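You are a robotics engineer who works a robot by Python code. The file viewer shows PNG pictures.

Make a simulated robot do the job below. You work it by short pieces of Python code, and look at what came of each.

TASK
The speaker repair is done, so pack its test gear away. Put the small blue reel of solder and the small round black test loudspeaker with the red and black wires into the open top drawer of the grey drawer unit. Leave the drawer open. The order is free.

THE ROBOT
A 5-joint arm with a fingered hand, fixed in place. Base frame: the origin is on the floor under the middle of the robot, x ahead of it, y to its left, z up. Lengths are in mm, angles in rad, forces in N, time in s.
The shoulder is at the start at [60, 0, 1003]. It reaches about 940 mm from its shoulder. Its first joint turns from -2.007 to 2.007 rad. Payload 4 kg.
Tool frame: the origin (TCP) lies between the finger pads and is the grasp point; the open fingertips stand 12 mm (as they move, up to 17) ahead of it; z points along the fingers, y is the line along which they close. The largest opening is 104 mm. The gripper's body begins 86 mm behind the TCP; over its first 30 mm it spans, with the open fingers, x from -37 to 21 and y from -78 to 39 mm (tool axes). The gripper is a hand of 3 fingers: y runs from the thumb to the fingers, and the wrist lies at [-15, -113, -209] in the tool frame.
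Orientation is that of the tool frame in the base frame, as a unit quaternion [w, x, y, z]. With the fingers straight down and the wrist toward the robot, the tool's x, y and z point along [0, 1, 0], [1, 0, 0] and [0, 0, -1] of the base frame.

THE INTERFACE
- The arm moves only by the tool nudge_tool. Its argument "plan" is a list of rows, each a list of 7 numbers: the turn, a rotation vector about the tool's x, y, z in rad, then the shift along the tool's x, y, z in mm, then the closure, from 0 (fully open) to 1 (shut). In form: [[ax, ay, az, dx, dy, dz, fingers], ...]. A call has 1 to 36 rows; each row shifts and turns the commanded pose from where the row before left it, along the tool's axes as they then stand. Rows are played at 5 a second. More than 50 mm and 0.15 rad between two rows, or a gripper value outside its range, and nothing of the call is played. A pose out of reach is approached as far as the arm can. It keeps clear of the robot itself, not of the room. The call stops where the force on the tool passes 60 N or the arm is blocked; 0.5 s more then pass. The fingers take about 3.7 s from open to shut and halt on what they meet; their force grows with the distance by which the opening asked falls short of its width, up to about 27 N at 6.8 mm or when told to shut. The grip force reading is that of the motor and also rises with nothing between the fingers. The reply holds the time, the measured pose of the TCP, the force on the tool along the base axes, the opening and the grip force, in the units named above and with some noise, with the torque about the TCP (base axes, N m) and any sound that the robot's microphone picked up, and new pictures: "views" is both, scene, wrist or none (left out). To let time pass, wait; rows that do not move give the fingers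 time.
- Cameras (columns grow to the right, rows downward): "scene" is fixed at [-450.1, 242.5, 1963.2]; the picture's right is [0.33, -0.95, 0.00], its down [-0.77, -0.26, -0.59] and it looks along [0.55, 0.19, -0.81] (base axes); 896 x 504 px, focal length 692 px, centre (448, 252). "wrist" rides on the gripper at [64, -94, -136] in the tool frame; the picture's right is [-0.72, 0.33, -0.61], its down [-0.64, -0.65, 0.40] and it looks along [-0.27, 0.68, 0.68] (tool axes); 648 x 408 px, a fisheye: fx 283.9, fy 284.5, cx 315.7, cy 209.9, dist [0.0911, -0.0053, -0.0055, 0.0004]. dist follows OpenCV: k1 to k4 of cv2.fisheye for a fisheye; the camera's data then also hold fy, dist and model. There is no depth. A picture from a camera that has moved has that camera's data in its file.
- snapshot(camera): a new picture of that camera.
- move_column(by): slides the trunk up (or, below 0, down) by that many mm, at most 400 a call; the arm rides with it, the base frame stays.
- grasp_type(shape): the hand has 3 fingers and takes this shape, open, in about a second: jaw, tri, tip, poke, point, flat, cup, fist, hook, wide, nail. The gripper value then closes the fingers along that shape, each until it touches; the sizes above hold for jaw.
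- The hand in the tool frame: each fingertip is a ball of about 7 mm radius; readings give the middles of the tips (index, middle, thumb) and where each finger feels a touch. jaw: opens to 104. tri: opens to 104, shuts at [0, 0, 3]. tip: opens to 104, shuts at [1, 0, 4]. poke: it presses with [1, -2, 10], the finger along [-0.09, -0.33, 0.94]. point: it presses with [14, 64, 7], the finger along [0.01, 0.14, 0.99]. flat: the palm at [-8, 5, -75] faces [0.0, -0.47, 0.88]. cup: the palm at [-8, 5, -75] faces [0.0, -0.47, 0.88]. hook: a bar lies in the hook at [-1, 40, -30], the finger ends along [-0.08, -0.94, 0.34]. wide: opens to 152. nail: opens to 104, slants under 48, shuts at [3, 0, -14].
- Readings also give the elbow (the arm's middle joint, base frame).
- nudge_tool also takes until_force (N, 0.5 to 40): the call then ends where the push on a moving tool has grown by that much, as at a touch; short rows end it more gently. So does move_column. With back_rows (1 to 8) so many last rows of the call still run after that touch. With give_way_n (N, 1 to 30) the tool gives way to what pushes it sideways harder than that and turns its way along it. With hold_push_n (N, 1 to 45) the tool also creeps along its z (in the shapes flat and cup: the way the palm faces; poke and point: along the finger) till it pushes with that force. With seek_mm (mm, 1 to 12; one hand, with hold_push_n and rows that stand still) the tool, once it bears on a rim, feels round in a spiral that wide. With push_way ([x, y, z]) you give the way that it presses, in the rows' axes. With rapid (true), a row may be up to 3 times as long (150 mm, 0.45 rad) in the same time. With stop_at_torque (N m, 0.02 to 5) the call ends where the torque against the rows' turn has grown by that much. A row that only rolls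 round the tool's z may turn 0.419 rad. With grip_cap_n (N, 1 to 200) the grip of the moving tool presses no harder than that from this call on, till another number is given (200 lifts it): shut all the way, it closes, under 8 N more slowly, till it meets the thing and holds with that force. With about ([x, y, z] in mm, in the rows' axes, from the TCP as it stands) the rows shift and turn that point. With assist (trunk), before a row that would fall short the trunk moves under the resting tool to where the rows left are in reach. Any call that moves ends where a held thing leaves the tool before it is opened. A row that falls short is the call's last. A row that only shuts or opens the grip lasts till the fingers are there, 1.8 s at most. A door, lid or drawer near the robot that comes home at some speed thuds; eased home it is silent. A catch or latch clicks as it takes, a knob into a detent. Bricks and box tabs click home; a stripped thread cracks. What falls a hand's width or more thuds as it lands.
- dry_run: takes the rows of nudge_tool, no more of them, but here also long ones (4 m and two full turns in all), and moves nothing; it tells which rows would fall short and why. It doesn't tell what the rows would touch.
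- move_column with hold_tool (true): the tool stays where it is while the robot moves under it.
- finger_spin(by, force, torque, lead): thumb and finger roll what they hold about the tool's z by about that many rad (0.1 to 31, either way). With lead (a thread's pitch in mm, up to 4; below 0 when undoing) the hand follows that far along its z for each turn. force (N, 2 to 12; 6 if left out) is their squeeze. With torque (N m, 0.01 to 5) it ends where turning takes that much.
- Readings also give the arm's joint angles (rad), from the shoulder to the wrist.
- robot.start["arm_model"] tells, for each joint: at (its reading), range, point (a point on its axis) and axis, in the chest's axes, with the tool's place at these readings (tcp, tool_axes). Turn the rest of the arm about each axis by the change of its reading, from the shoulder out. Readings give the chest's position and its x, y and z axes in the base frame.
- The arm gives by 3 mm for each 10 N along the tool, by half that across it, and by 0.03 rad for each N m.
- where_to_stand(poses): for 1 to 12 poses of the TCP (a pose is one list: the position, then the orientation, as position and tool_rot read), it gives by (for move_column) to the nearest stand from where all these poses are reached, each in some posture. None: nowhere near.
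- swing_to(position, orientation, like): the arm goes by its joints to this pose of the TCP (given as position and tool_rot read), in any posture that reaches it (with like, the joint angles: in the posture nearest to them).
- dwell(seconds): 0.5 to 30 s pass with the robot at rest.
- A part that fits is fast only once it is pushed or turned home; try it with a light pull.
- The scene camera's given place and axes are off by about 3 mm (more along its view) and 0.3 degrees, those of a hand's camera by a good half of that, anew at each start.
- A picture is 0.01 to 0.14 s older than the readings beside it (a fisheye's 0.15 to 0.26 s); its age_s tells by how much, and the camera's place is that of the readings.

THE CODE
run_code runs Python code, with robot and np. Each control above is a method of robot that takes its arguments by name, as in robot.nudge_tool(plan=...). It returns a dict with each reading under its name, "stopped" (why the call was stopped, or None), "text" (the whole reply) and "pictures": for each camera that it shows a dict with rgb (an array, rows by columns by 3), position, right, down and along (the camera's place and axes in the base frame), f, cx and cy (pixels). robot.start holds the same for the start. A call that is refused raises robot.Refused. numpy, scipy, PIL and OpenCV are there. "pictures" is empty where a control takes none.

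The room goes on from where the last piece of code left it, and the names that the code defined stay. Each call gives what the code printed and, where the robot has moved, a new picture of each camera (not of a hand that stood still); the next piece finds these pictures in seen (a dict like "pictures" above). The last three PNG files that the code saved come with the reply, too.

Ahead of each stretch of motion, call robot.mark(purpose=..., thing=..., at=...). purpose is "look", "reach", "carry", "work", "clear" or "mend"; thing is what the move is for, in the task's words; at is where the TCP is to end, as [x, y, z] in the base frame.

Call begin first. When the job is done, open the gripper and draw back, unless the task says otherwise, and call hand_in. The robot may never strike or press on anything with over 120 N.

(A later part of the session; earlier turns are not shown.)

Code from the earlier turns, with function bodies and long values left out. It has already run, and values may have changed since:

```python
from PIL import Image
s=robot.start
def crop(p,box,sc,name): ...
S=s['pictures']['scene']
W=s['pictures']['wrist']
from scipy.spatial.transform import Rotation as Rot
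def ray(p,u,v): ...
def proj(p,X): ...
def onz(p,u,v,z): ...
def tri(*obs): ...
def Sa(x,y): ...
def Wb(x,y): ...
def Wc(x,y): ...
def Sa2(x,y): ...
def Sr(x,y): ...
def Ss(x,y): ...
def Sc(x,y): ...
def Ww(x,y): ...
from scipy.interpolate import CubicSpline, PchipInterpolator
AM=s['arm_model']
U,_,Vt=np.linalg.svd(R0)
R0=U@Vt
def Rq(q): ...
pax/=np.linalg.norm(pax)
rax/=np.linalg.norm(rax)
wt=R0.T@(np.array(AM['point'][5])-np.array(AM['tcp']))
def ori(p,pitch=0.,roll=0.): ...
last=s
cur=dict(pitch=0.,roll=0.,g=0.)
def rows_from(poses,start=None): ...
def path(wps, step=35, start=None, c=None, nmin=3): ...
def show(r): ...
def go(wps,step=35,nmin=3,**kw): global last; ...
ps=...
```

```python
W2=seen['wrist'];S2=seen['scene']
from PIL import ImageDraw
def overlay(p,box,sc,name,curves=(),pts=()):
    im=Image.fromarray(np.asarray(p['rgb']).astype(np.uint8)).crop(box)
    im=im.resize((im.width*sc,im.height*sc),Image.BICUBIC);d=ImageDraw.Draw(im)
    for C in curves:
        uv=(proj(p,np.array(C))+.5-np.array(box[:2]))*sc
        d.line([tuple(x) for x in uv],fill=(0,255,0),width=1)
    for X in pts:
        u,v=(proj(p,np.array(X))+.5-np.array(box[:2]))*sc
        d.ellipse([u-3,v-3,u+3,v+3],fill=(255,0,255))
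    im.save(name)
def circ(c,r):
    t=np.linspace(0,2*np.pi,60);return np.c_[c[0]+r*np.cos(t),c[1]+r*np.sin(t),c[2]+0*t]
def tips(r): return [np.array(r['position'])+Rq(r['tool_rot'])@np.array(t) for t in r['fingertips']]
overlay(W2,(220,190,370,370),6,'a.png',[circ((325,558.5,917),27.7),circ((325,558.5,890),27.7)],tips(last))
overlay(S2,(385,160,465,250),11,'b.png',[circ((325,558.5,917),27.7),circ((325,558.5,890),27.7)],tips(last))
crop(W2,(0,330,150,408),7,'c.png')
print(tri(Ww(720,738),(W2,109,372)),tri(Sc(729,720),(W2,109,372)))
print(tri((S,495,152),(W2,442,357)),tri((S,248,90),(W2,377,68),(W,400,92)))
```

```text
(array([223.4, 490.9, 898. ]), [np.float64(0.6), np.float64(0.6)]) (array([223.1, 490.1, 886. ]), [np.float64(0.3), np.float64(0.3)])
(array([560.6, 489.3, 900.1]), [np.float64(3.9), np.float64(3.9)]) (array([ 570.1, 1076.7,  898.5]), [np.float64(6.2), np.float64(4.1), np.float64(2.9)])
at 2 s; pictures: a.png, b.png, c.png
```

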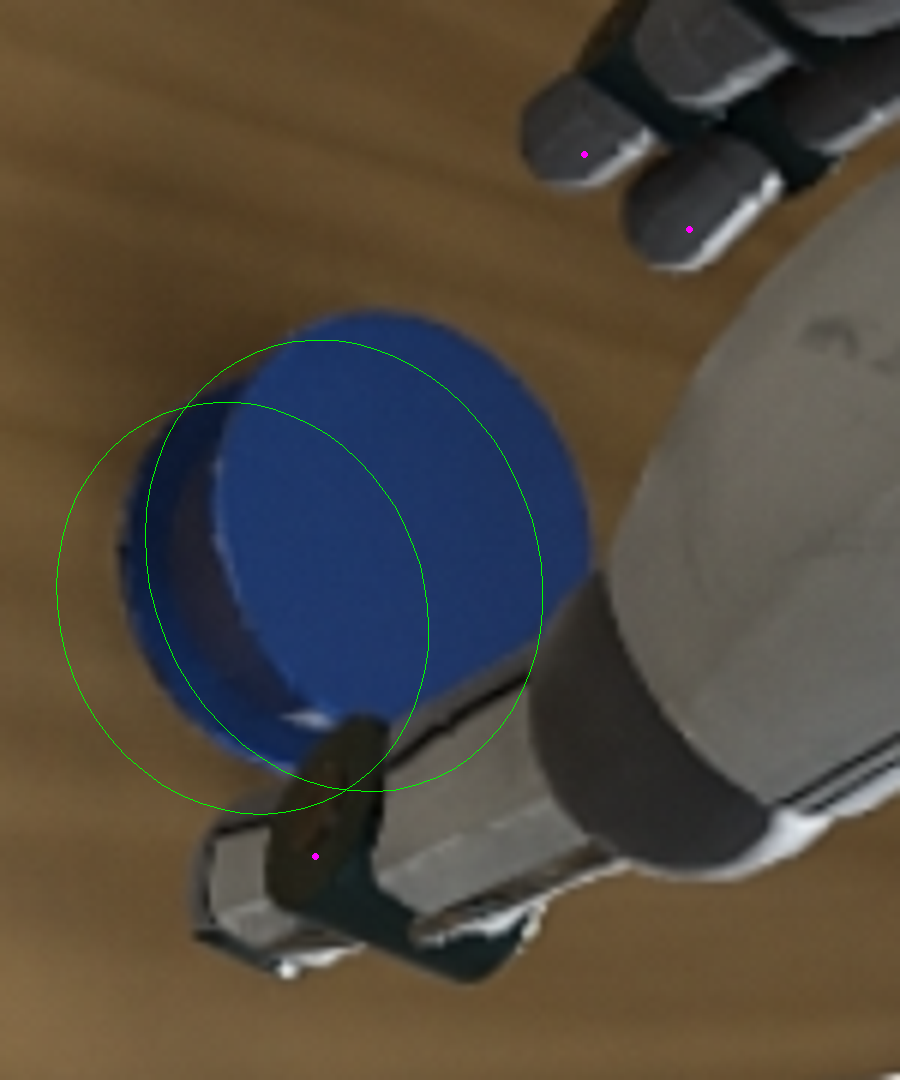

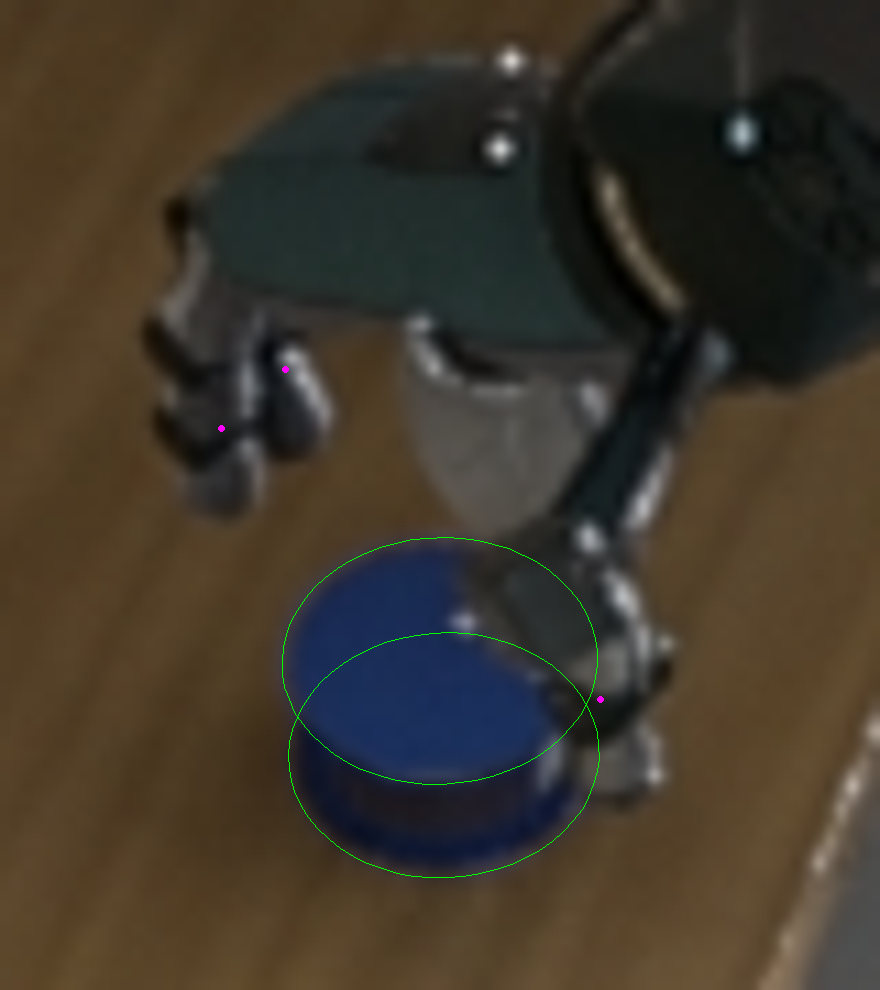

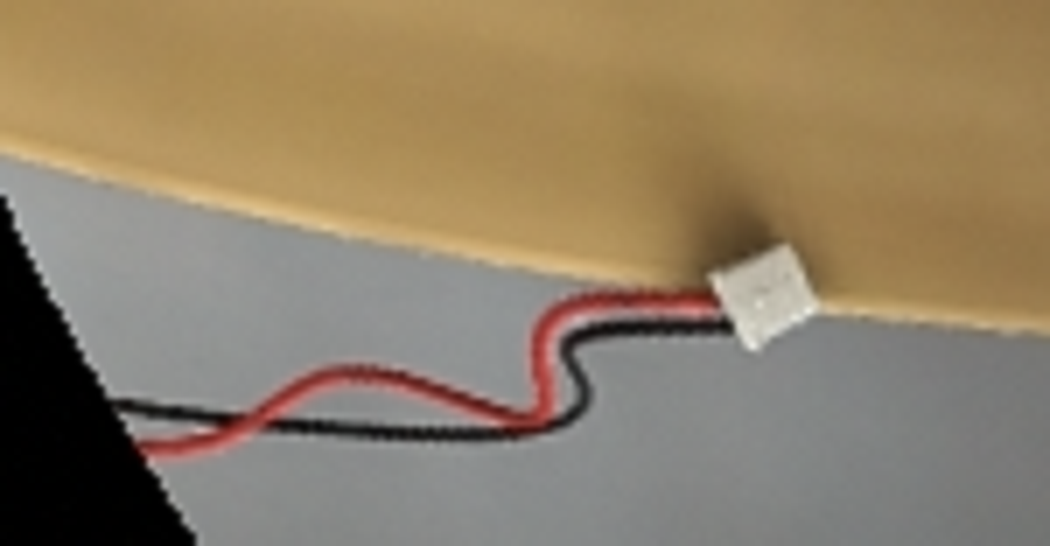

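```python
from scipy.optimize import least_squares
r2=last
def adj(p,e):
    q=dict(p);B=np.array([p['right'],p['down'],p['along']]).T
    q['position']=np.array(p['position'])+B@e[:3];B=B@Rot.from_rotvec(e[3:]).as_matrix()
    q['right'],q['down'],q['along']=B.T;return q
def W2a(x,y): return (220+x/6-.5,190+y/6-.5)
def S2b(x,y): return (385+x/11-.5,160+y/11-.5)
PTS={'plug':[Sc(729,720),Ww(720,738),(W2,765/7-.5,330+297/7-.5)],
 'c0':[Sa(203,243),Wb(352,122)],'c0l':[Sa(210,282),Wb(352,192)],'rim':[Sa(877,358),Wb(250,998)],
 'si':[Sa(930,352),Wb(160,1020)],'so':[Sa(992,370),Wb(130,1112)],
 'ffi':[Sa2(832,308),Wc(790,808)],'c1':[Sa2(318,85),(W2,441,357)],'c2':[(S,248,90),(W2,377,68),(W,400,92)],
 'ear':[Sc(335,940),Ww(442,308)],'red2':[Sc(540,1203),Ww(195,510)]}
names=list(PTS);X0=np.array([tri(*PTS[n])[0] for n in names])
reelW=[W2a(*a) for a in [(215,480),(245,385),(310,325),(375,308),(450,328),(530,395),(575,470),(592,550),(235,600),(280,680)]]
reelWb=[W2a(*a) for a in [(118,550),(135,470),(135,640),(190,720),(260,765)]]
reelS=[Sr(*a)[1:] for a in [(215,500),(790,500),(500,272),(500,715)]]
reelSb=[Sr(505,892)[1:]]
tipS=[S2b(222,480),S2b(292,420),S2b(618,765)]
def res(x):
    es,ew=x[:6],x[6:12];cx,cy,zt,rr,z0=x[12:17];X=x[17:].reshape(-1,3);o=[]
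    cam=lambda p: adj(p,ew if p.get('model') else es)
    o+=list(es/[3,3,6,.005,.005,.005])+list(ew/[2,2,3,.004,.004,.004])
    for n,P in zip(names,X):
        for p,u,v in PTS[n]: o+=list((proj(cam(p),P)-[u,v])/(1.5 if n in('c1','c2') else .8))
    D=dict(zip(names,X))
    o+=[(D[n][2]-z0)/.5 for n in('c0','c1','c2')]+[(D['ffi'][2]-D['si'][2])/.5]
    for p,L,z in((W2,reelW,zt),(S,reelS,zt),(W2,reelWb,z0),(S,reelSb,z0)):
        o+=[(np.linalg.norm(onz(cam(p),u,v,z)[:2]-[cx,cy])-rr)/1. for u,v in L]
    for T,uv in zip(tips(r2),tipS): o+=list((proj(cam(S),T)-uv)/1.5)
    return np.array(o)
sol=least_squares(res,np.r_[np.zeros(12),330,560,917,27,890,X0.ravel()],x_scale='jac')
x=sol.x;ES,EW=x[:6],x[6:12]
print(ES.round(4),EW.round(4),x[12:17].round(1),np.abs(sol.fun).max(),sol.cost)
print(np.sqrt(np.diag(np.linalg.inv(sol.jac.T@sol.jac)))[12:17])
for n,P in zip(names,x[17:].reshape(-1,3)): print(n,P.round(1))
cam=lambda p: adj(p,EW if p.get('model') else ES)
def C(o): return (cam(o[0]),o[1],o[2])
def W2c(x,y): return (W2,x/7-.5,330+y/7-.5)
print('join2',tri(C(Sc(768,868)),C(Ww(597,800)),C(W2c(535,422))))
for n,a,b in [('term',(388,1055),(335,338)),('red1',(385,1130),(265,372)),('blk',(555,1040),(370,542)),('join',(680,1092),(345,710)),('bend',(745,1075),(385,790)),('spk',(243,1028),(341,220))]:
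    print(n,tri(C(Sc(*a)),C(Ww(*b))))
```

```text
[-3.045e-01 -1.551e+00 -1.156e-01  5.300e-03 -1.000e-03 -1.800e-03] [ 1.3707e+00  1.7590e-01  5.1470e-01  1.2000e-03 -1.9000e-03 -1.3000e-03] [332.2 563.  921.   27.4 894.2] 1.057168290723493 4.8976330194604785
[2.3004332  1.58448308 3.06032514 0.40661853 3.11921528]
plug [224.1 491.3 898.5]
c0 [-35.1 491.2 894.2]
c0l [-35.1 490.6 872.3]
rim [ 14.  336.6 836. ]
si [  7.2 323.7 867.1]
so [  7.5 307.5 866.9]
ffi [564.7 325.4 867.1]
c1 [575.4 493.1 894.2]
c2 [ 580.1 1090.2  894.2]
ear [121.8 546.6 929.6]
red2 [ 91.  488.4 900.1]
join2 (array([204.4, 475.4, 874.6]), [np.float64(1.0), np.float64(1.0), np.float64(0.0)])
term (array([102.1, 526.8, 924.8]), [np.float64(1.1), np.float64(1.1)])
red1 (array([ 92.4, 524.6, 908.3]), [np.float64(0.4), np.float64(0.4)])
blk (array([128.8, 498.7, 902. ]), [np.float64(0.0), np.float64(0.0)])
join (array([140.2, 473.7, 874.1]), [np.float64(0.5), np.float64(0.5)])
bend (array([156.4, 464.1, 862.1]), [np.float64(0.2), np.float64(0.2)])
spk (array([ 93.2, 556.2, 930.9]), [np.float64(0.5), np.float64(0.5)])
at 2 s; pictures: none, as the robot has not moved
```

```python
robot.mark(purpose="reach",thing="small blue reel of solder",at=[331,563,912])
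ps=path([[330,563,935,0,0,.2],[331,563,912,0,0,.2]],step=18)
rows=rows_from(ps)+[[0,0,0,0,0,0,1.]]
last=robot.nudge_tool(plan=rows,grip_cap_n=15);cur['g']=1.;show(last)
```

```text
{'stopped': None, 'time': 6.0, 'position': [330.7, 562.8, 914.0], 'tool_rot': [-0.005, 0.24, 0.971, 0.002], 'contact_force': [0.1, -0.3, -0.5], 'ft_torque': [0.02, 0.0, -0.01], 'width': 36.8, 'grip_force': 14.8, 'fingertips': [[6.0, 22.6, 4.2], [-11.5, 22.7, 4.5], [0.8, -28.8, 1.4]], 'touch': [[4.6, 21.9, -2.0], [-9.7, 18.7, 3.1], [-0.1, -24.7, -4.6]], 'joint angles': [-1.096, 0.492, 0.0, 1.656, 0.0, 0.347, 0.014], "joints allow a turn about the tool's z of": [0.0, 0.0], 'trunk travel left (down, up)': [-516.0, 474.0], 'chest position': [-0.2, 0.3, 1002.8]}
at 6 s; pictures: scene, wrist
```

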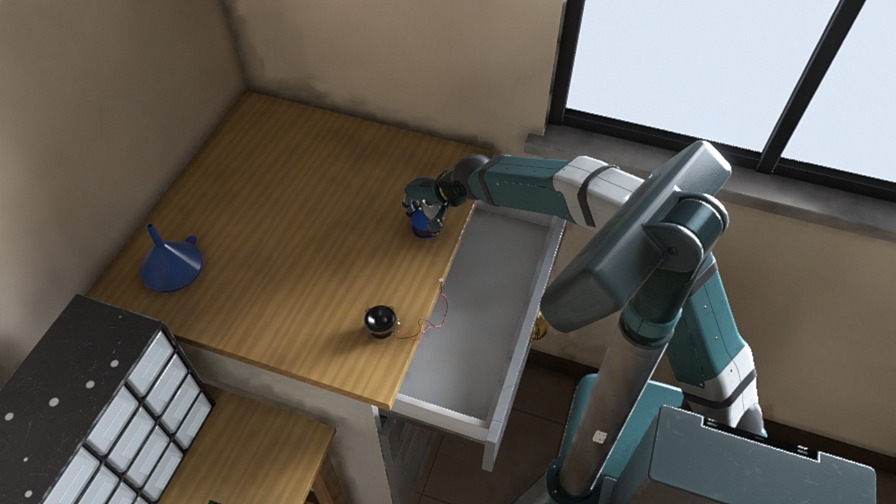

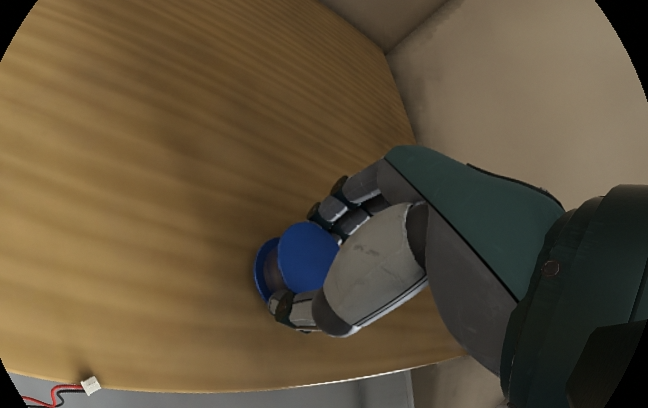

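```python
W3=seen['wrist'];S3=seen['scene']
overlay(cam(W3),(220,190,370,370),6,'a.png',[circ((332.2,563,921),27.4),circ((332.2,563,894.2),27.4)],tips(last))
overlay(cam(S3),(385,160,465,250),11,'b.png',[circ((332.2,563,921),27.4),circ((332.2,563,894.2),27.4)],tips(last))
print('far rim inner',onz(*C(Sa2(742,452)),836),onz(*C(Wc(620,770)),836),onz(*C(Sa2(250,332)),836))
for z in (745,755,765):
    print(z,'floor far',onz(*C(Sa2(190,482)),z).round(0),onz(*C(Sa2(600,587)),z).round(0),onz(*C(Wc(430,750)),z).round(0),onz(cam(W2),340,390,z).round(0),'near',onz(*C(Wb(322,1020)),z).round(0),onz(*C(Wb(635,325)),z).round(0))
wp=[[332,560,940,0,0,1],[355,510,955,0,0,1],[398,432,940,0,0,1],[405,416,880,0,0,1],[405,416,795,0,0,1]]
ps=path(wp,step=38)
for p,R,g in ps: print(p.round(0))
print(robot.dry_run(plan=rows_from(ps))['text'])
```

```text
far rim inner [526.48142127 340.15115031 836.        ] [523.96532204 338.4825327  836.        ] [523.68316475 495.91995755 836.        ]
745 floor far [533. 515. 745.] [535. 377. 745.] [541. 352. 745.] [532. 457. 745.] near [ 12. 348. 745.] [ 12. 573. 745.]
755 floor far [525. 513. 755.] [527. 376. 755.] [530. 351. 755.] [523. 458. 755.] near [ 14. 346. 755.] [ 14. 566. 755.]
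765 floor far [517. 511. 765.] [519. 375. 765.] [519. 350. 765.] [514. 460. 765.] near [ 16. 345. 765.] [ 16. 560. 765.]
[331. 562. 930.]
[335. 553. 946.]
[351. 518. 955.]
[368. 485. 954.]
[387. 452. 948.]
[399. 430. 938.]
[404. 419. 907.]
[405. 416. 870.]
[405. 416. 836.]
[405. 416. 809.]
[405. 416. 795.]
every row is in reach
fingertips at the last pose, as now bent (base frame): [[416.0, 437.0, 790.0], [429.0, 425.0, 790.0], [386.0, 395.0, 792.0]]
at 6 s; pictures: scene, wrist, a.png, b.png
```

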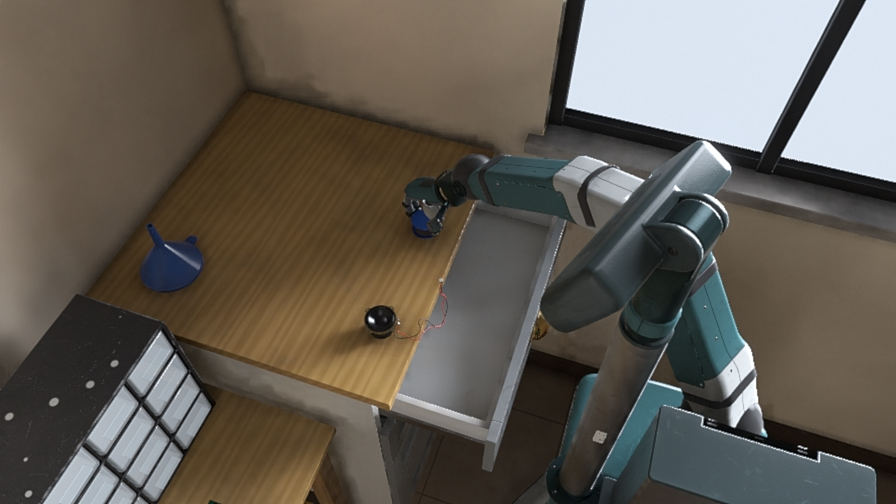

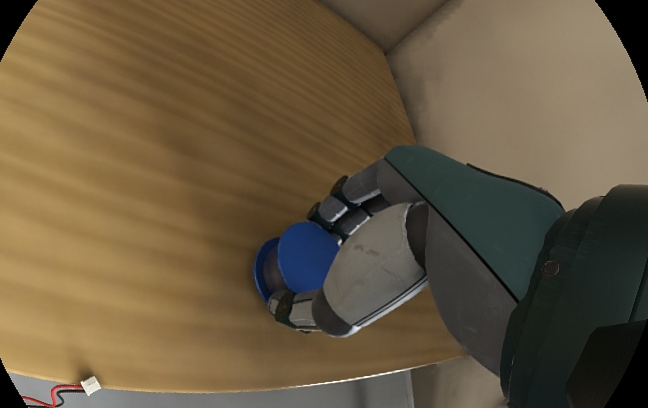

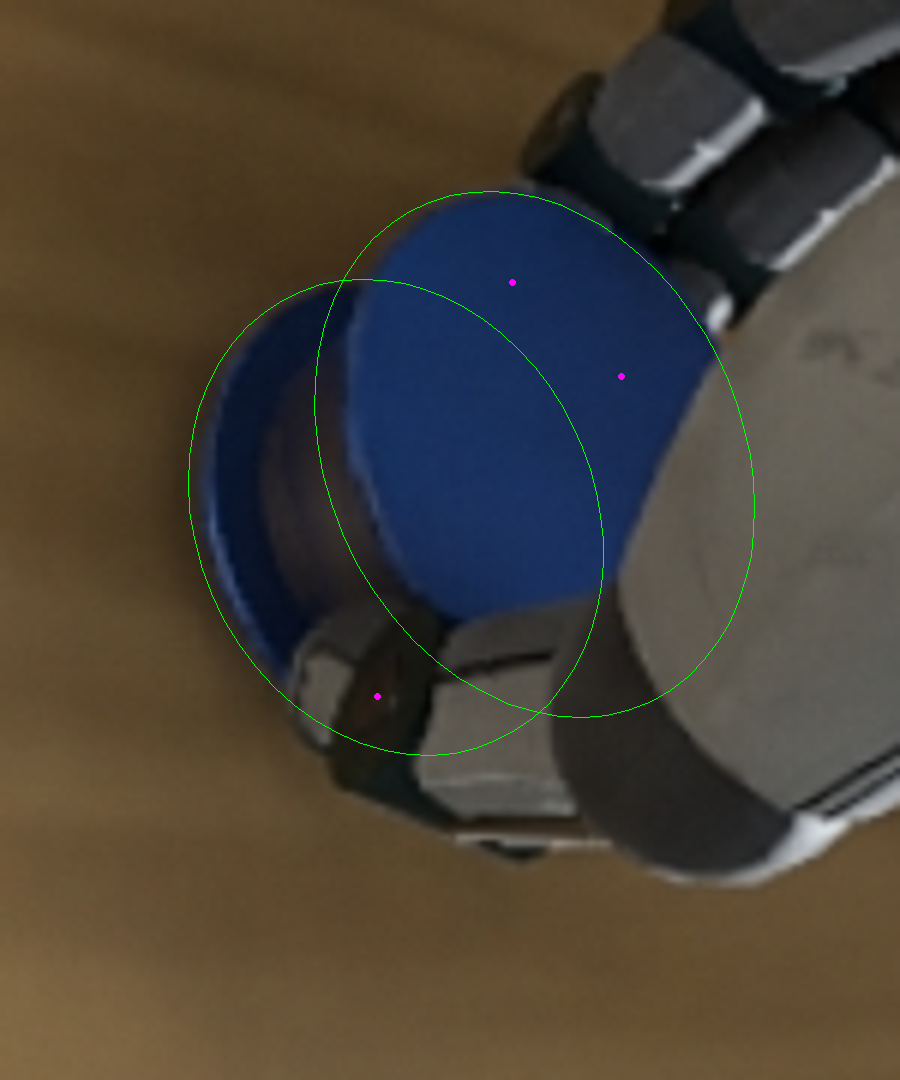

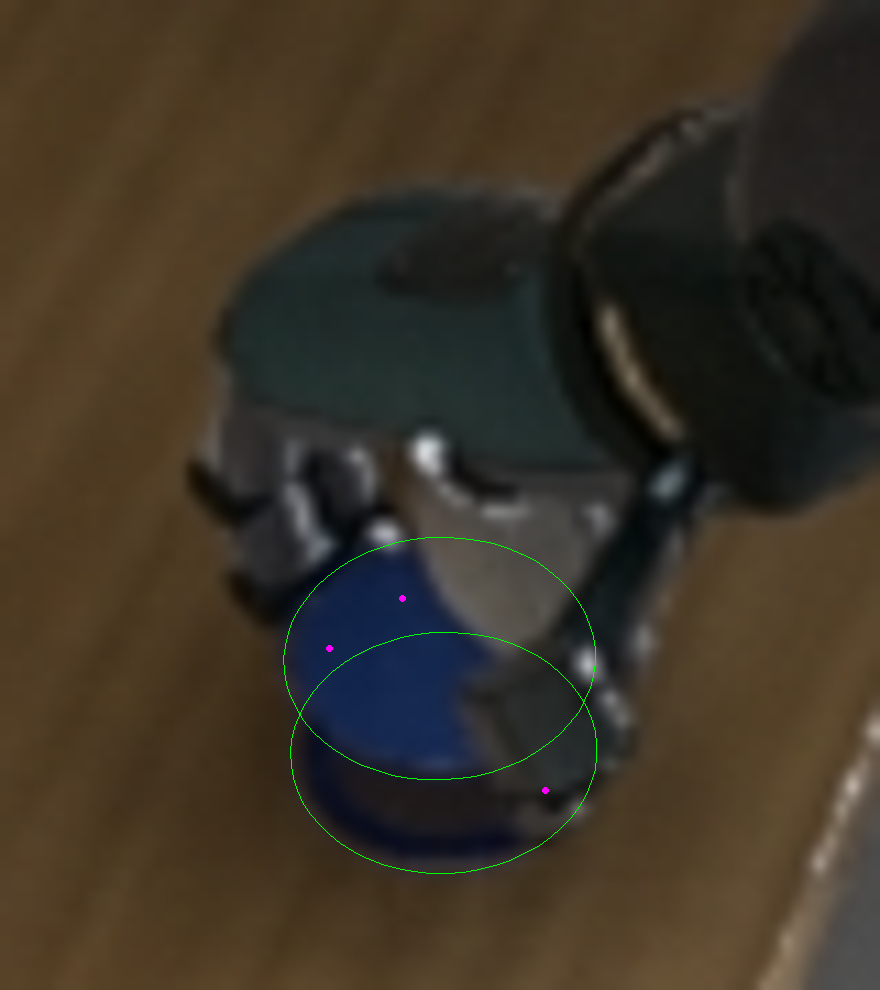

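```python
robot.mark(purpose="carry",thing="small blue reel of solder",at=[405,420,777])
r=go([[332,560,940,0,0,1],[355,510,955,0,0,1],[398,434,940,0,0,1],[405,420,885,0,0,1],[405,420,794,0,0,1]],step=38,views='wrist')
W4=r['pictures']['wrist']
if r['stopped'] is None and r['width']>28 and np.linalg.norm(r['contact_force'])<5:
    r=go([[405,420,768,0,0,1]],step=4,until_force=2.5)
```

```text
11 rows
{'stopped': None, 'time': 8.6, 'position': [406.7, 420.8, 794.7], 'tool_rot': [-0.005, 0.357, 0.934, 0.0], 'contact_force': [-0.6, 0.5, -1.1], 'ft_torque': [0.0, 0.0, -0.01], 'width': 36.6, 'grip_force': 14.9, 'fingertips': [[6.0, 22.6, 4.2], [-11.5, 22.7, 4.5], [0.8, -28.8, 1.4]], 'touch': [[5.3, 22.4, -2.5], [-9.9, 17.8, 2.9], [-0.4, -24.7, -4.6]], 'joint angles': [-0.853, 0.527, 0.0, 2.026, 0.0, -0.054, 0.014], "joints allow a turn about the tool's z of": [0.0, 0.0], 'trunk travel left (down, up)': [-516.0, 474.0], 'chest position': [-0.2, 0.2, 1002.8]}
9 rows
{'stopped': "stopped in row 7: the force on the tool changed by as much as was asked; the commanded pose now lies on the row's line, as far along as the tool got", 'time': 10.5, 'position': [404.5, 420.7, 778.8], 'tool_rot': [-0.005, 0.357, 0.934, 0.0], 'contact_force': [-0.3, -0.2, -0.1], 'ft_torque': [0.04, 0.01, 0.01], 'width': 36.5, 'grip_force': 15.2, 'fingertips': [[6.0, 22.6, 4.2], [-11.5, 22.7, 4.5], [0.8, -28.8, 1.4]], 'touch': [[5.3, 21.3, -2.1], [-9.9, 16.9, 2.6], [-0.2, -24.8, -4.3]], 'joint angles': [-0.855, 0.56, 0.0, 2.032, 0.0, -0.094, 0.016], "joints allow a turn about the tool's z of": [0.0, 0.0], 'trunk travel left (down, up)': [-516.0, 474.0], 'chest position': [-0.2, 0.2, 1002.7], 'stopped in row 7': "the force on the tool changed by as much as was asked; the commanded pose now lies on the row's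 line, as far along as the tool got"}
at 10 s; pictures: scene, wrist
```

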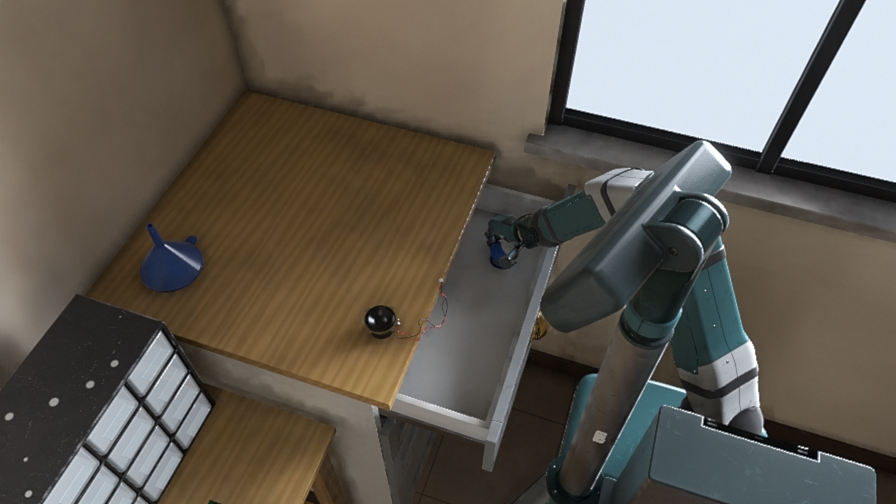

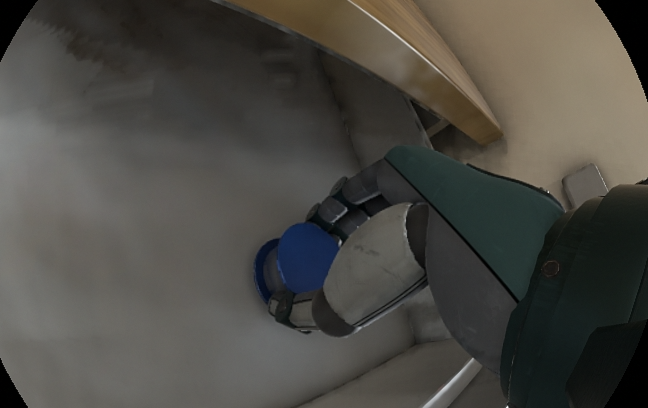

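```python
robot.mark(purpose="clear",thing="small blue reel of solder",at=[400,419,915])
cur['g']=.23
rows=[[0,0,0,0,0,0,.23]]+rows_from(path([[404,419,830,0,0,.23],[400,419,915,0,0,.23]],step=40))
last=robot.nudge_tool(plan=rows);show(last)
if last['stopped'] is None:
    robot.mark(purpose="reach",thing="small round black test loudspeaker",at=[92,556,920])
    r=go([[355,432,965,0,0,.2],[130,535,992,0,0,.13],[93,555,972,0,0,.13]],step=45)
```

```text
{'stopped': None, 'time': 13.1, 'position': [399.0, 418.5, 913.5], 'tool_rot': [-0.002, 0.351, 0.936, 0.005], 'contact_force': [0.0, 0.3, 0.7], 'ft_torque': [0.0, -0.03, 0.03], 'width': 80.9, 'grip_force': 0.0, 'fingertips': [[5.8, 47.1, 4.1], [-11.6, 47.0, 4.4], [0.1, -48.8, 2.0]], 'joint angles': [-0.86, 0.271, 0.0, 1.997, 0.0, 0.22, 0.012], "joints allow a turn about the tool's z of": [0.0, 0.0], 'trunk travel left (down, up)': [-516.0, 474.0], 'chest position': [-0.3, 0.1, 1002.8]}
10 rows
{'stopped': None, 'time': 15.5, 'position': [93.8, 557.2, 973.8], 'tool_rot': [-0.005, 0.051, 0.999, -0.004], 'contact_force': [0.5, 0.2, 0.6], 'ft_torque': [-0.01, -0.01, 0.03], 'width': 89.7, 'grip_force': 0.0, 'fingertips': [[6.1, 51.7, 3.2], [-11.3, 52.8, 3.5], [0.1, -53.8, 3.0]], 'joint angles': [-1.482, 0.243, 0.0, 1.836, 0.0, 0.424, 0.017], "joints allow a turn about the tool's z of": [0.0, 0.0], 'trunk travel left (down, up)': [-516.0, 474.0], 'chest position': [-0.2, 0.1, 1002.8]}
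at 15 s; pictures: scene, wrist
```

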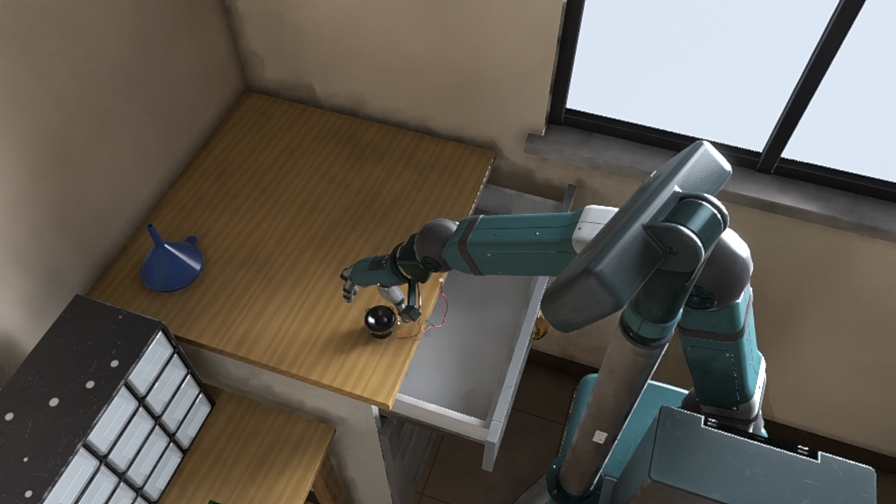

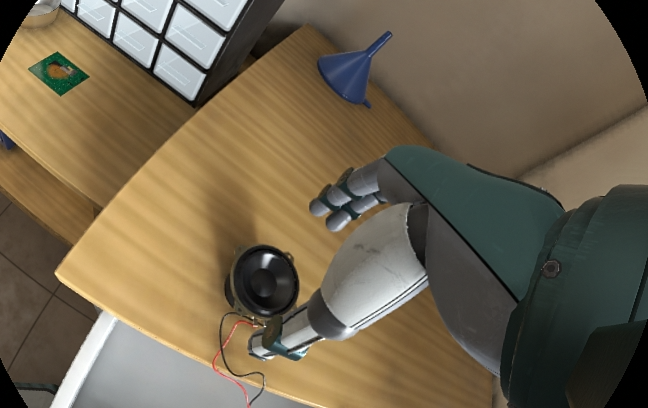

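```python
W5=seen['wrist'];S5=seen['scene'];r5=last
overlay(cam(W5),(190,225,350,408),6,'a.png',[circ((93.2,556.2,931),27),circ((93.2,556.2,894.2),21)],tips(last))
overlay(cam(W),(160,70,260,170),10,'b.png',[circ((93.2,556.2,931),27),circ((93.2,556.2,894.2),21)])
crop(W5,(205,235,315,345),9,'c.png')
print(proj(cam(W5),[-35.1,491.2,894.2]))
```

```text
[ 56.28477666 272.78192946]
at 15 s; pictures: a.png, b.png, c.png
```

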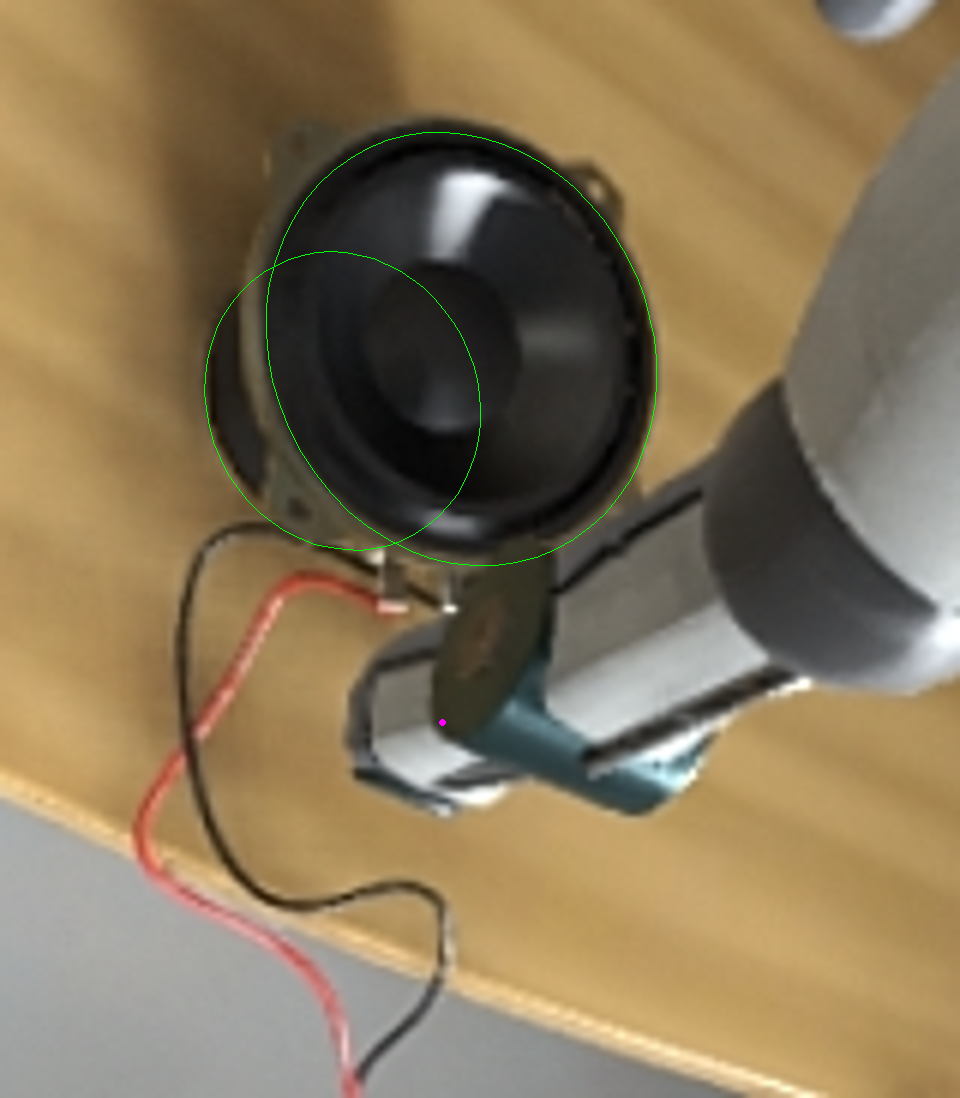

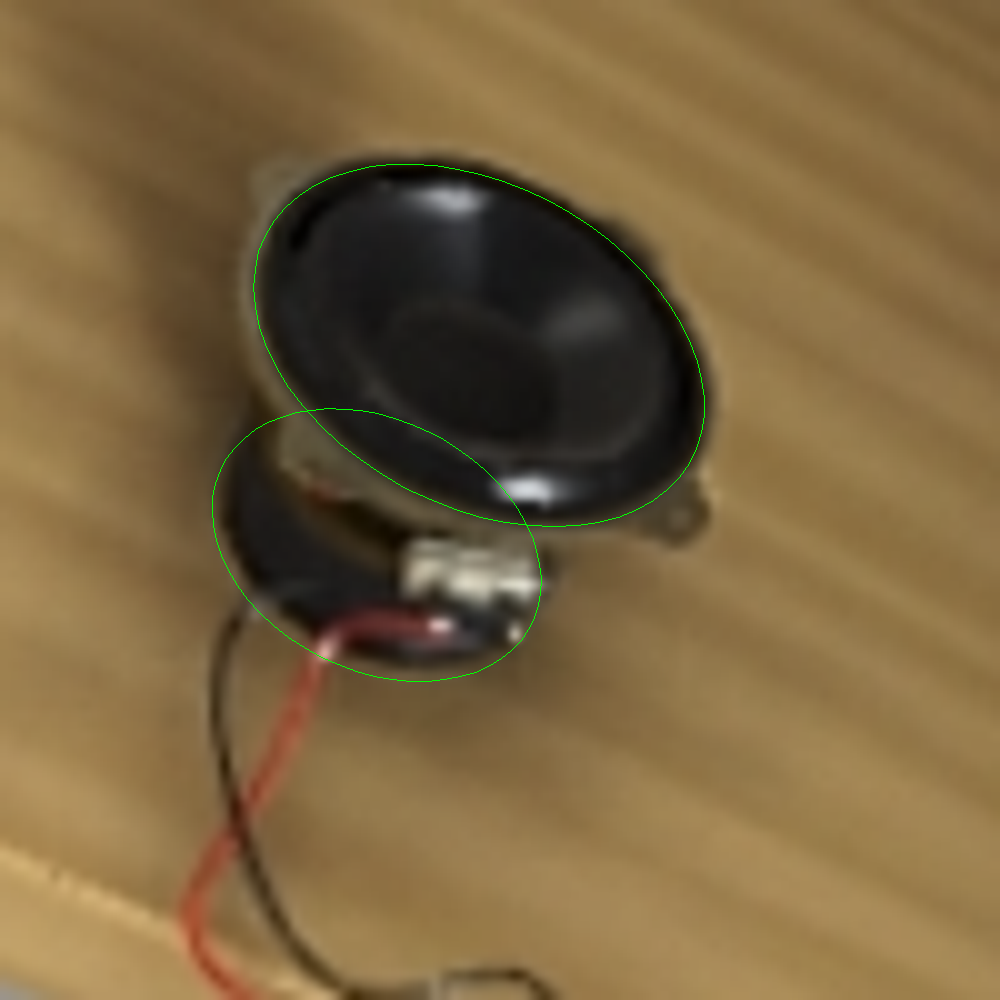

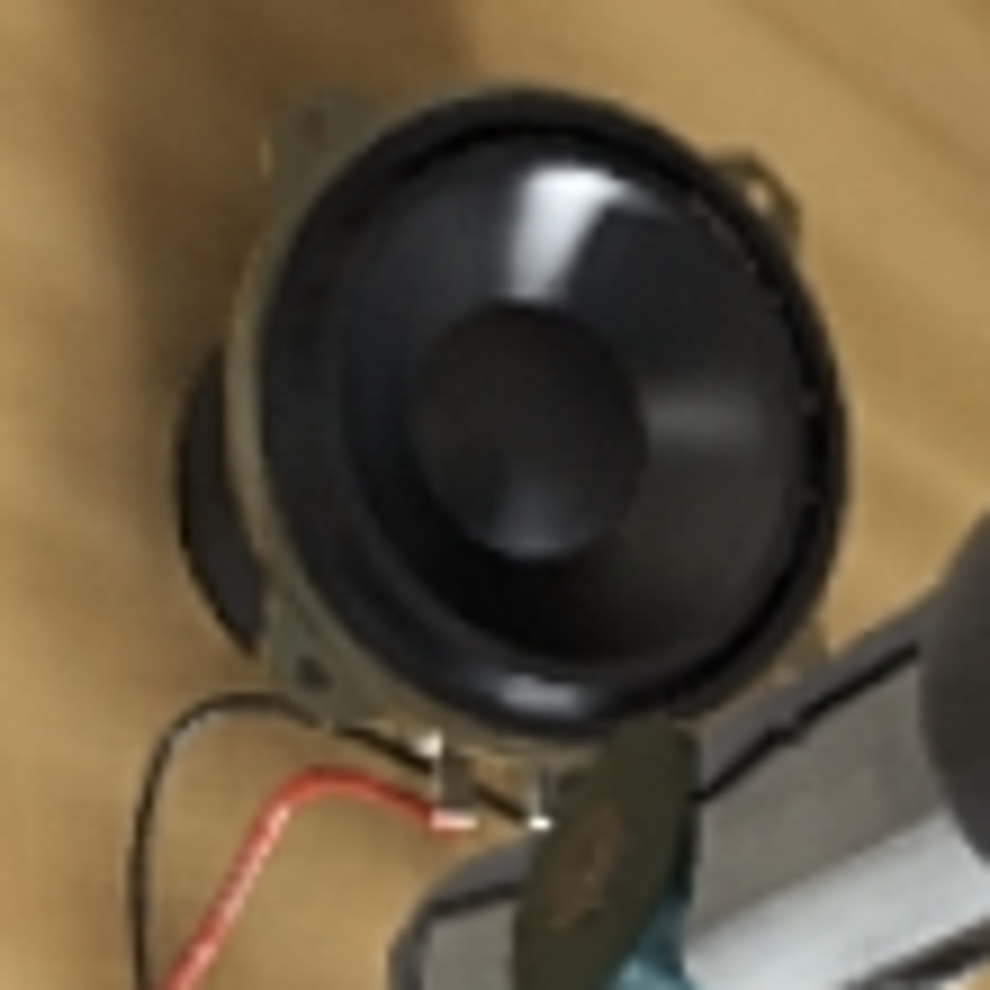

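```python
def A5(x,y): return (cam(W5),190+x/6-.5,225+y/6-.5)
def C5(x,y): return (cam(W5),205+x/9-.5,235+y/9-.5)
def B1(x,y): return (cam(W),160+x/10-.5,70+y/10-.5)
print('ear72',tri(C5(765,195),C(Ss(240,295))))
print('ear162',tri(C5(313,122),B1(275,183)),onz(*C5(313,122),927))
print('ear250',tri(C5(313,672),B1(312,462)),onz(*C5(313,672),927))
print('ear340',onz(*B1(680,515),927))
print('term red',tri(C5(455,822),B1(440,625)))
print('term blk',tri(C5(540,822),B1(515,633)))
print('red1',tri(A5(290,582),B1(330,642),C(Sc(385,1130))))
print('red2',tri(A5(143,840),C(Ww(195,510)),C(Sc(540,1203))))
print('blk',tri(A5(430,895),C(Ww(370,542)),C(Sc(555,1040))))
print('join',tri(A5(353,1085),C(Ww(345,710)),C(Sc(680,1092))))
for z in (929,932,935):
    P=np.array([onz(*C5(*a),z) for a in [(520,88),(262,370),(850,470),(580,735),(350,160),(330,600),(740,190),(800,620)]])
    f=least_squares(lambda c:np.linalg.norm(P[:,:2]-c[:2],axis=1)-c[2],[93,556,27]);print(z,f.x.round(1))
    P=np.array([onz(*B1(*a),z) for a in [(420,155),(255,290),(712,400),(550,525),(330,430),(620,240)]])
    f=least_squares(lambda c:np.linalg.norm(P[:,:2]-c[:2],axis=1)-c[2],[93,556,27]);print(z,f.x.round(1))
```

```text
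ear72 (array([102.5, 585.5, 930. ]), [np.float64(0.4), np.float64(0.4)])
ear162 (array([ 63.6, 569.6, 925.7]), [np.float64(0.1), np.float64(0.1)]) [ 63.43092754 568.91619778 927.        ]
ear250 (array([ 82.1, 528.3, 928.9]), [np.float64(0.3), np.float64(0.3)]) [ 82.45314013 528.73620601 927.        ]
ear340 [121.76485937 549.24483482 927.        ]
term red (array([102.2, 526.6, 916.7]), [np.float64(0.4), np.float64(0.4)])
term blk (array([109.9, 530.2, 916.6]), [np.float64(0.9), np.float64(0.9)])
red1 (array([ 92.1, 525.2, 907.9]), [np.float64(0.9), np.float64(0.6), np.float64(0.8)])
red2 (array([ 90.9, 489.7, 898. ]), [np.float64(1.4), np.float64(0.5), np.float64(1.5)])
blk (array([128.4, 498.8, 901.4]), [np.float64(1.3), np.float64(0.6), np.float64(0.7)])
join (array([139.7, 473.4, 874.2]), [np.float64(0.8), np.float64(0.2), np.float64(0.9)])
929 [ 93.1 558.6  27.4]
929 [ 93.3 559.5  27.8]
932 [ 91.9 557.2  26.9]
932 [ 93.3 556.1  27.4]
935 [ 90.8 555.7  26.5]
935 [ 93.2 552.7  27. ]
at 15 s; pictures: none, as the robot has not moved
```

```python
robot.mark(purpose="reach",thing="small round black test loudspeaker",at=[92,558,921])
ps=path([[92,558,945,0,0,.13],[92,558,921,0,0,.15]],step=20)
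rows=rows_from(ps)+[[0,0,0,0,0,0,1.]]
last=robot.nudge_tool(plan=rows,grip_cap_n=13);cur['g']=1.;show(last)
rg=last
W6=robot.snapshot(camera='wrist')['pictures']['wrist']
overlay(cam(W6),(190,190,390,408),5,'a.png',[circ((92.6,557.7,931),27),circ((92.6,557.7,894.2),20)],tips(last))
```

```text
{'stopped': None, 'time': 19.3, 'position': [92.0, 558.0, 919.7], 'tool_rot': [-0.005, 0.05, 0.999, 0.002], 'contact_force': [-0.6, 0.0, 0.8], 'ft_torque': [-0.01, 0.0, 0.0], 'width': 38.3, 'grip_force': 9.1, 'fingertips': [[6.4, 24.4, 3.2], [-10.9, 24.9, 3.4], [-0.2, -28.6, 3.6]], 'touch': [[4.2, 21.4, 1.2], [-8.6, 19.7, 3.3], [-0.1, -25.3, -4.3]], 'joint angles': [-1.485, 0.311, 0.0, 1.915, 0.0, 0.267, 0.017], "joints allow a turn about the tool's z of": [0.0, 0.0], 'trunk travel left (down, up)': [-516.0, 474.0], 'chest position': [-0.2, 0.3, 1002.8]}
at 19 s; pictures: scene, wrist, a.png
```

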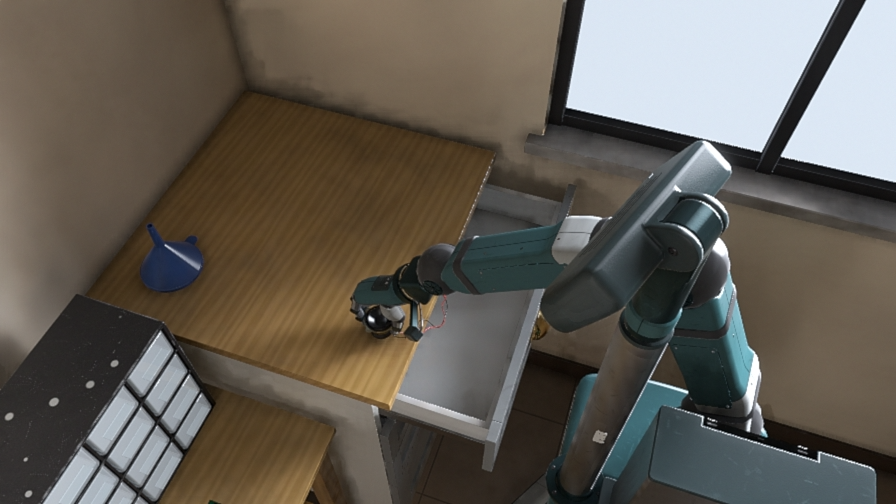

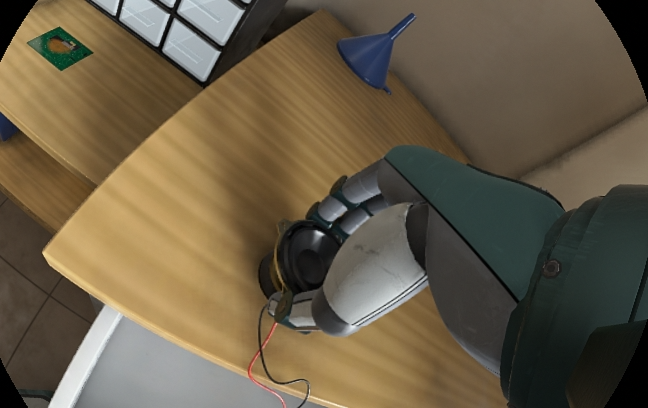

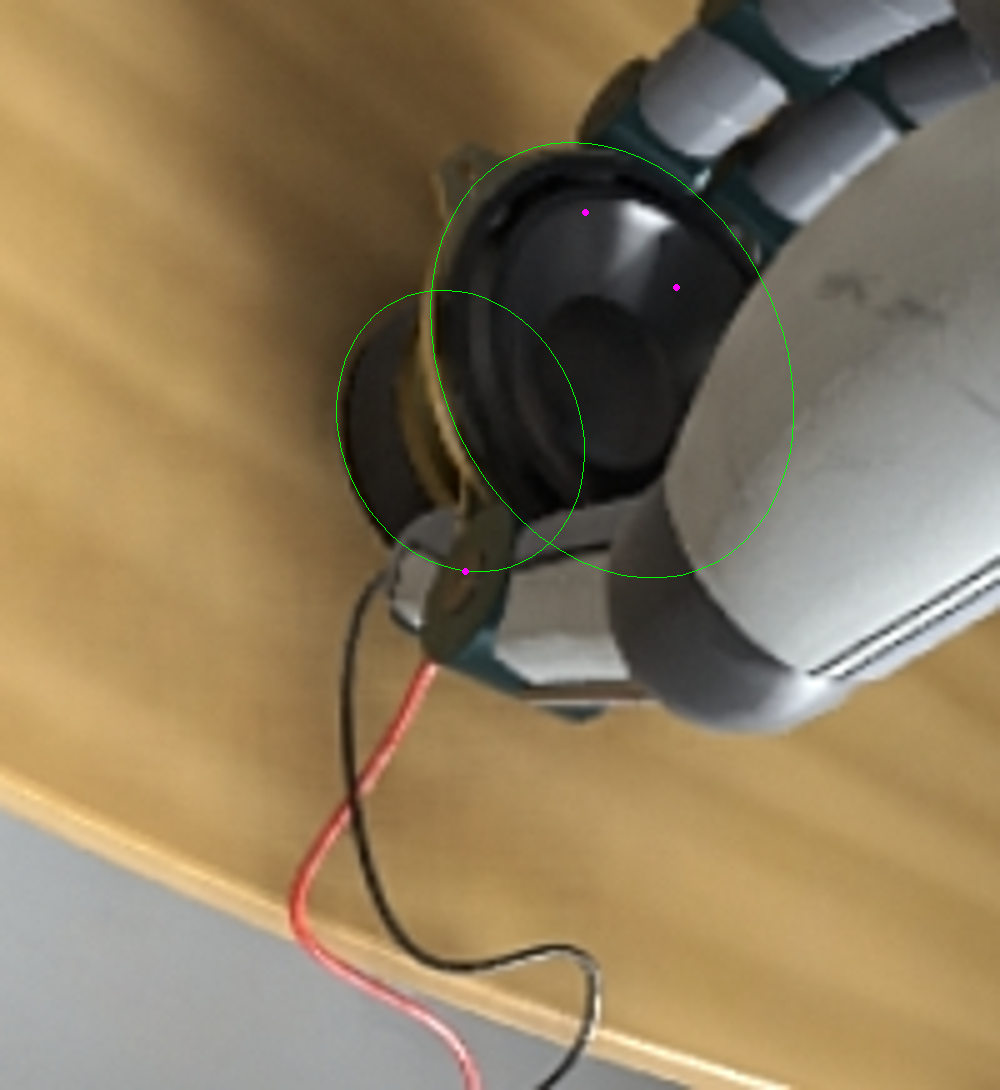

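```python
robot.mark(purpose="carry",thing="small round black test loudspeaker",at=[90,432,785])
r=go([[92,555,944,0,0,1],[91,505,960,0,0,1],[90,430,950,0,0,1]],step=26)
sn=robot.snapshot(camera='scene')['pictures']['scene']
crop(sn,(360,230,560,450),5,'a.png')
```

```text
8 rows
{'stopped': None, 'time': 21.4, 'position': [89.2, 429.2, 950.4], 'tool_rot': [-0.003, 0.059, 0.998, 0.002], 'contact_force': [0.0, 0.4, -0.9], 'ft_torque': [0.02, -0.01, -0.01], 'width': 35.7, 'grip_force': 13.1, 'fingertips': [[6.4, 24.4, 3.2], [-10.9, 24.9, 3.4], [-0.2, -28.6, 3.6]], 'touch': [[4.9, 21.5, -1.0], [-9.2, 20.8, 4.0], [0.3, -25.0, -3.3]], 'joint angles': [-1.466, -0.08, 0.0, 2.3, 0.0, 0.274, 0.014], "joints allow a turn about the tool's z of": [0.0, 0.0], 'trunk travel left (down, up)': [-516.0, 474.0], 'chest position': [-0.2, 0.3, 1002.8]}
at 22 s; pictures: scene, wrist, a.png
```

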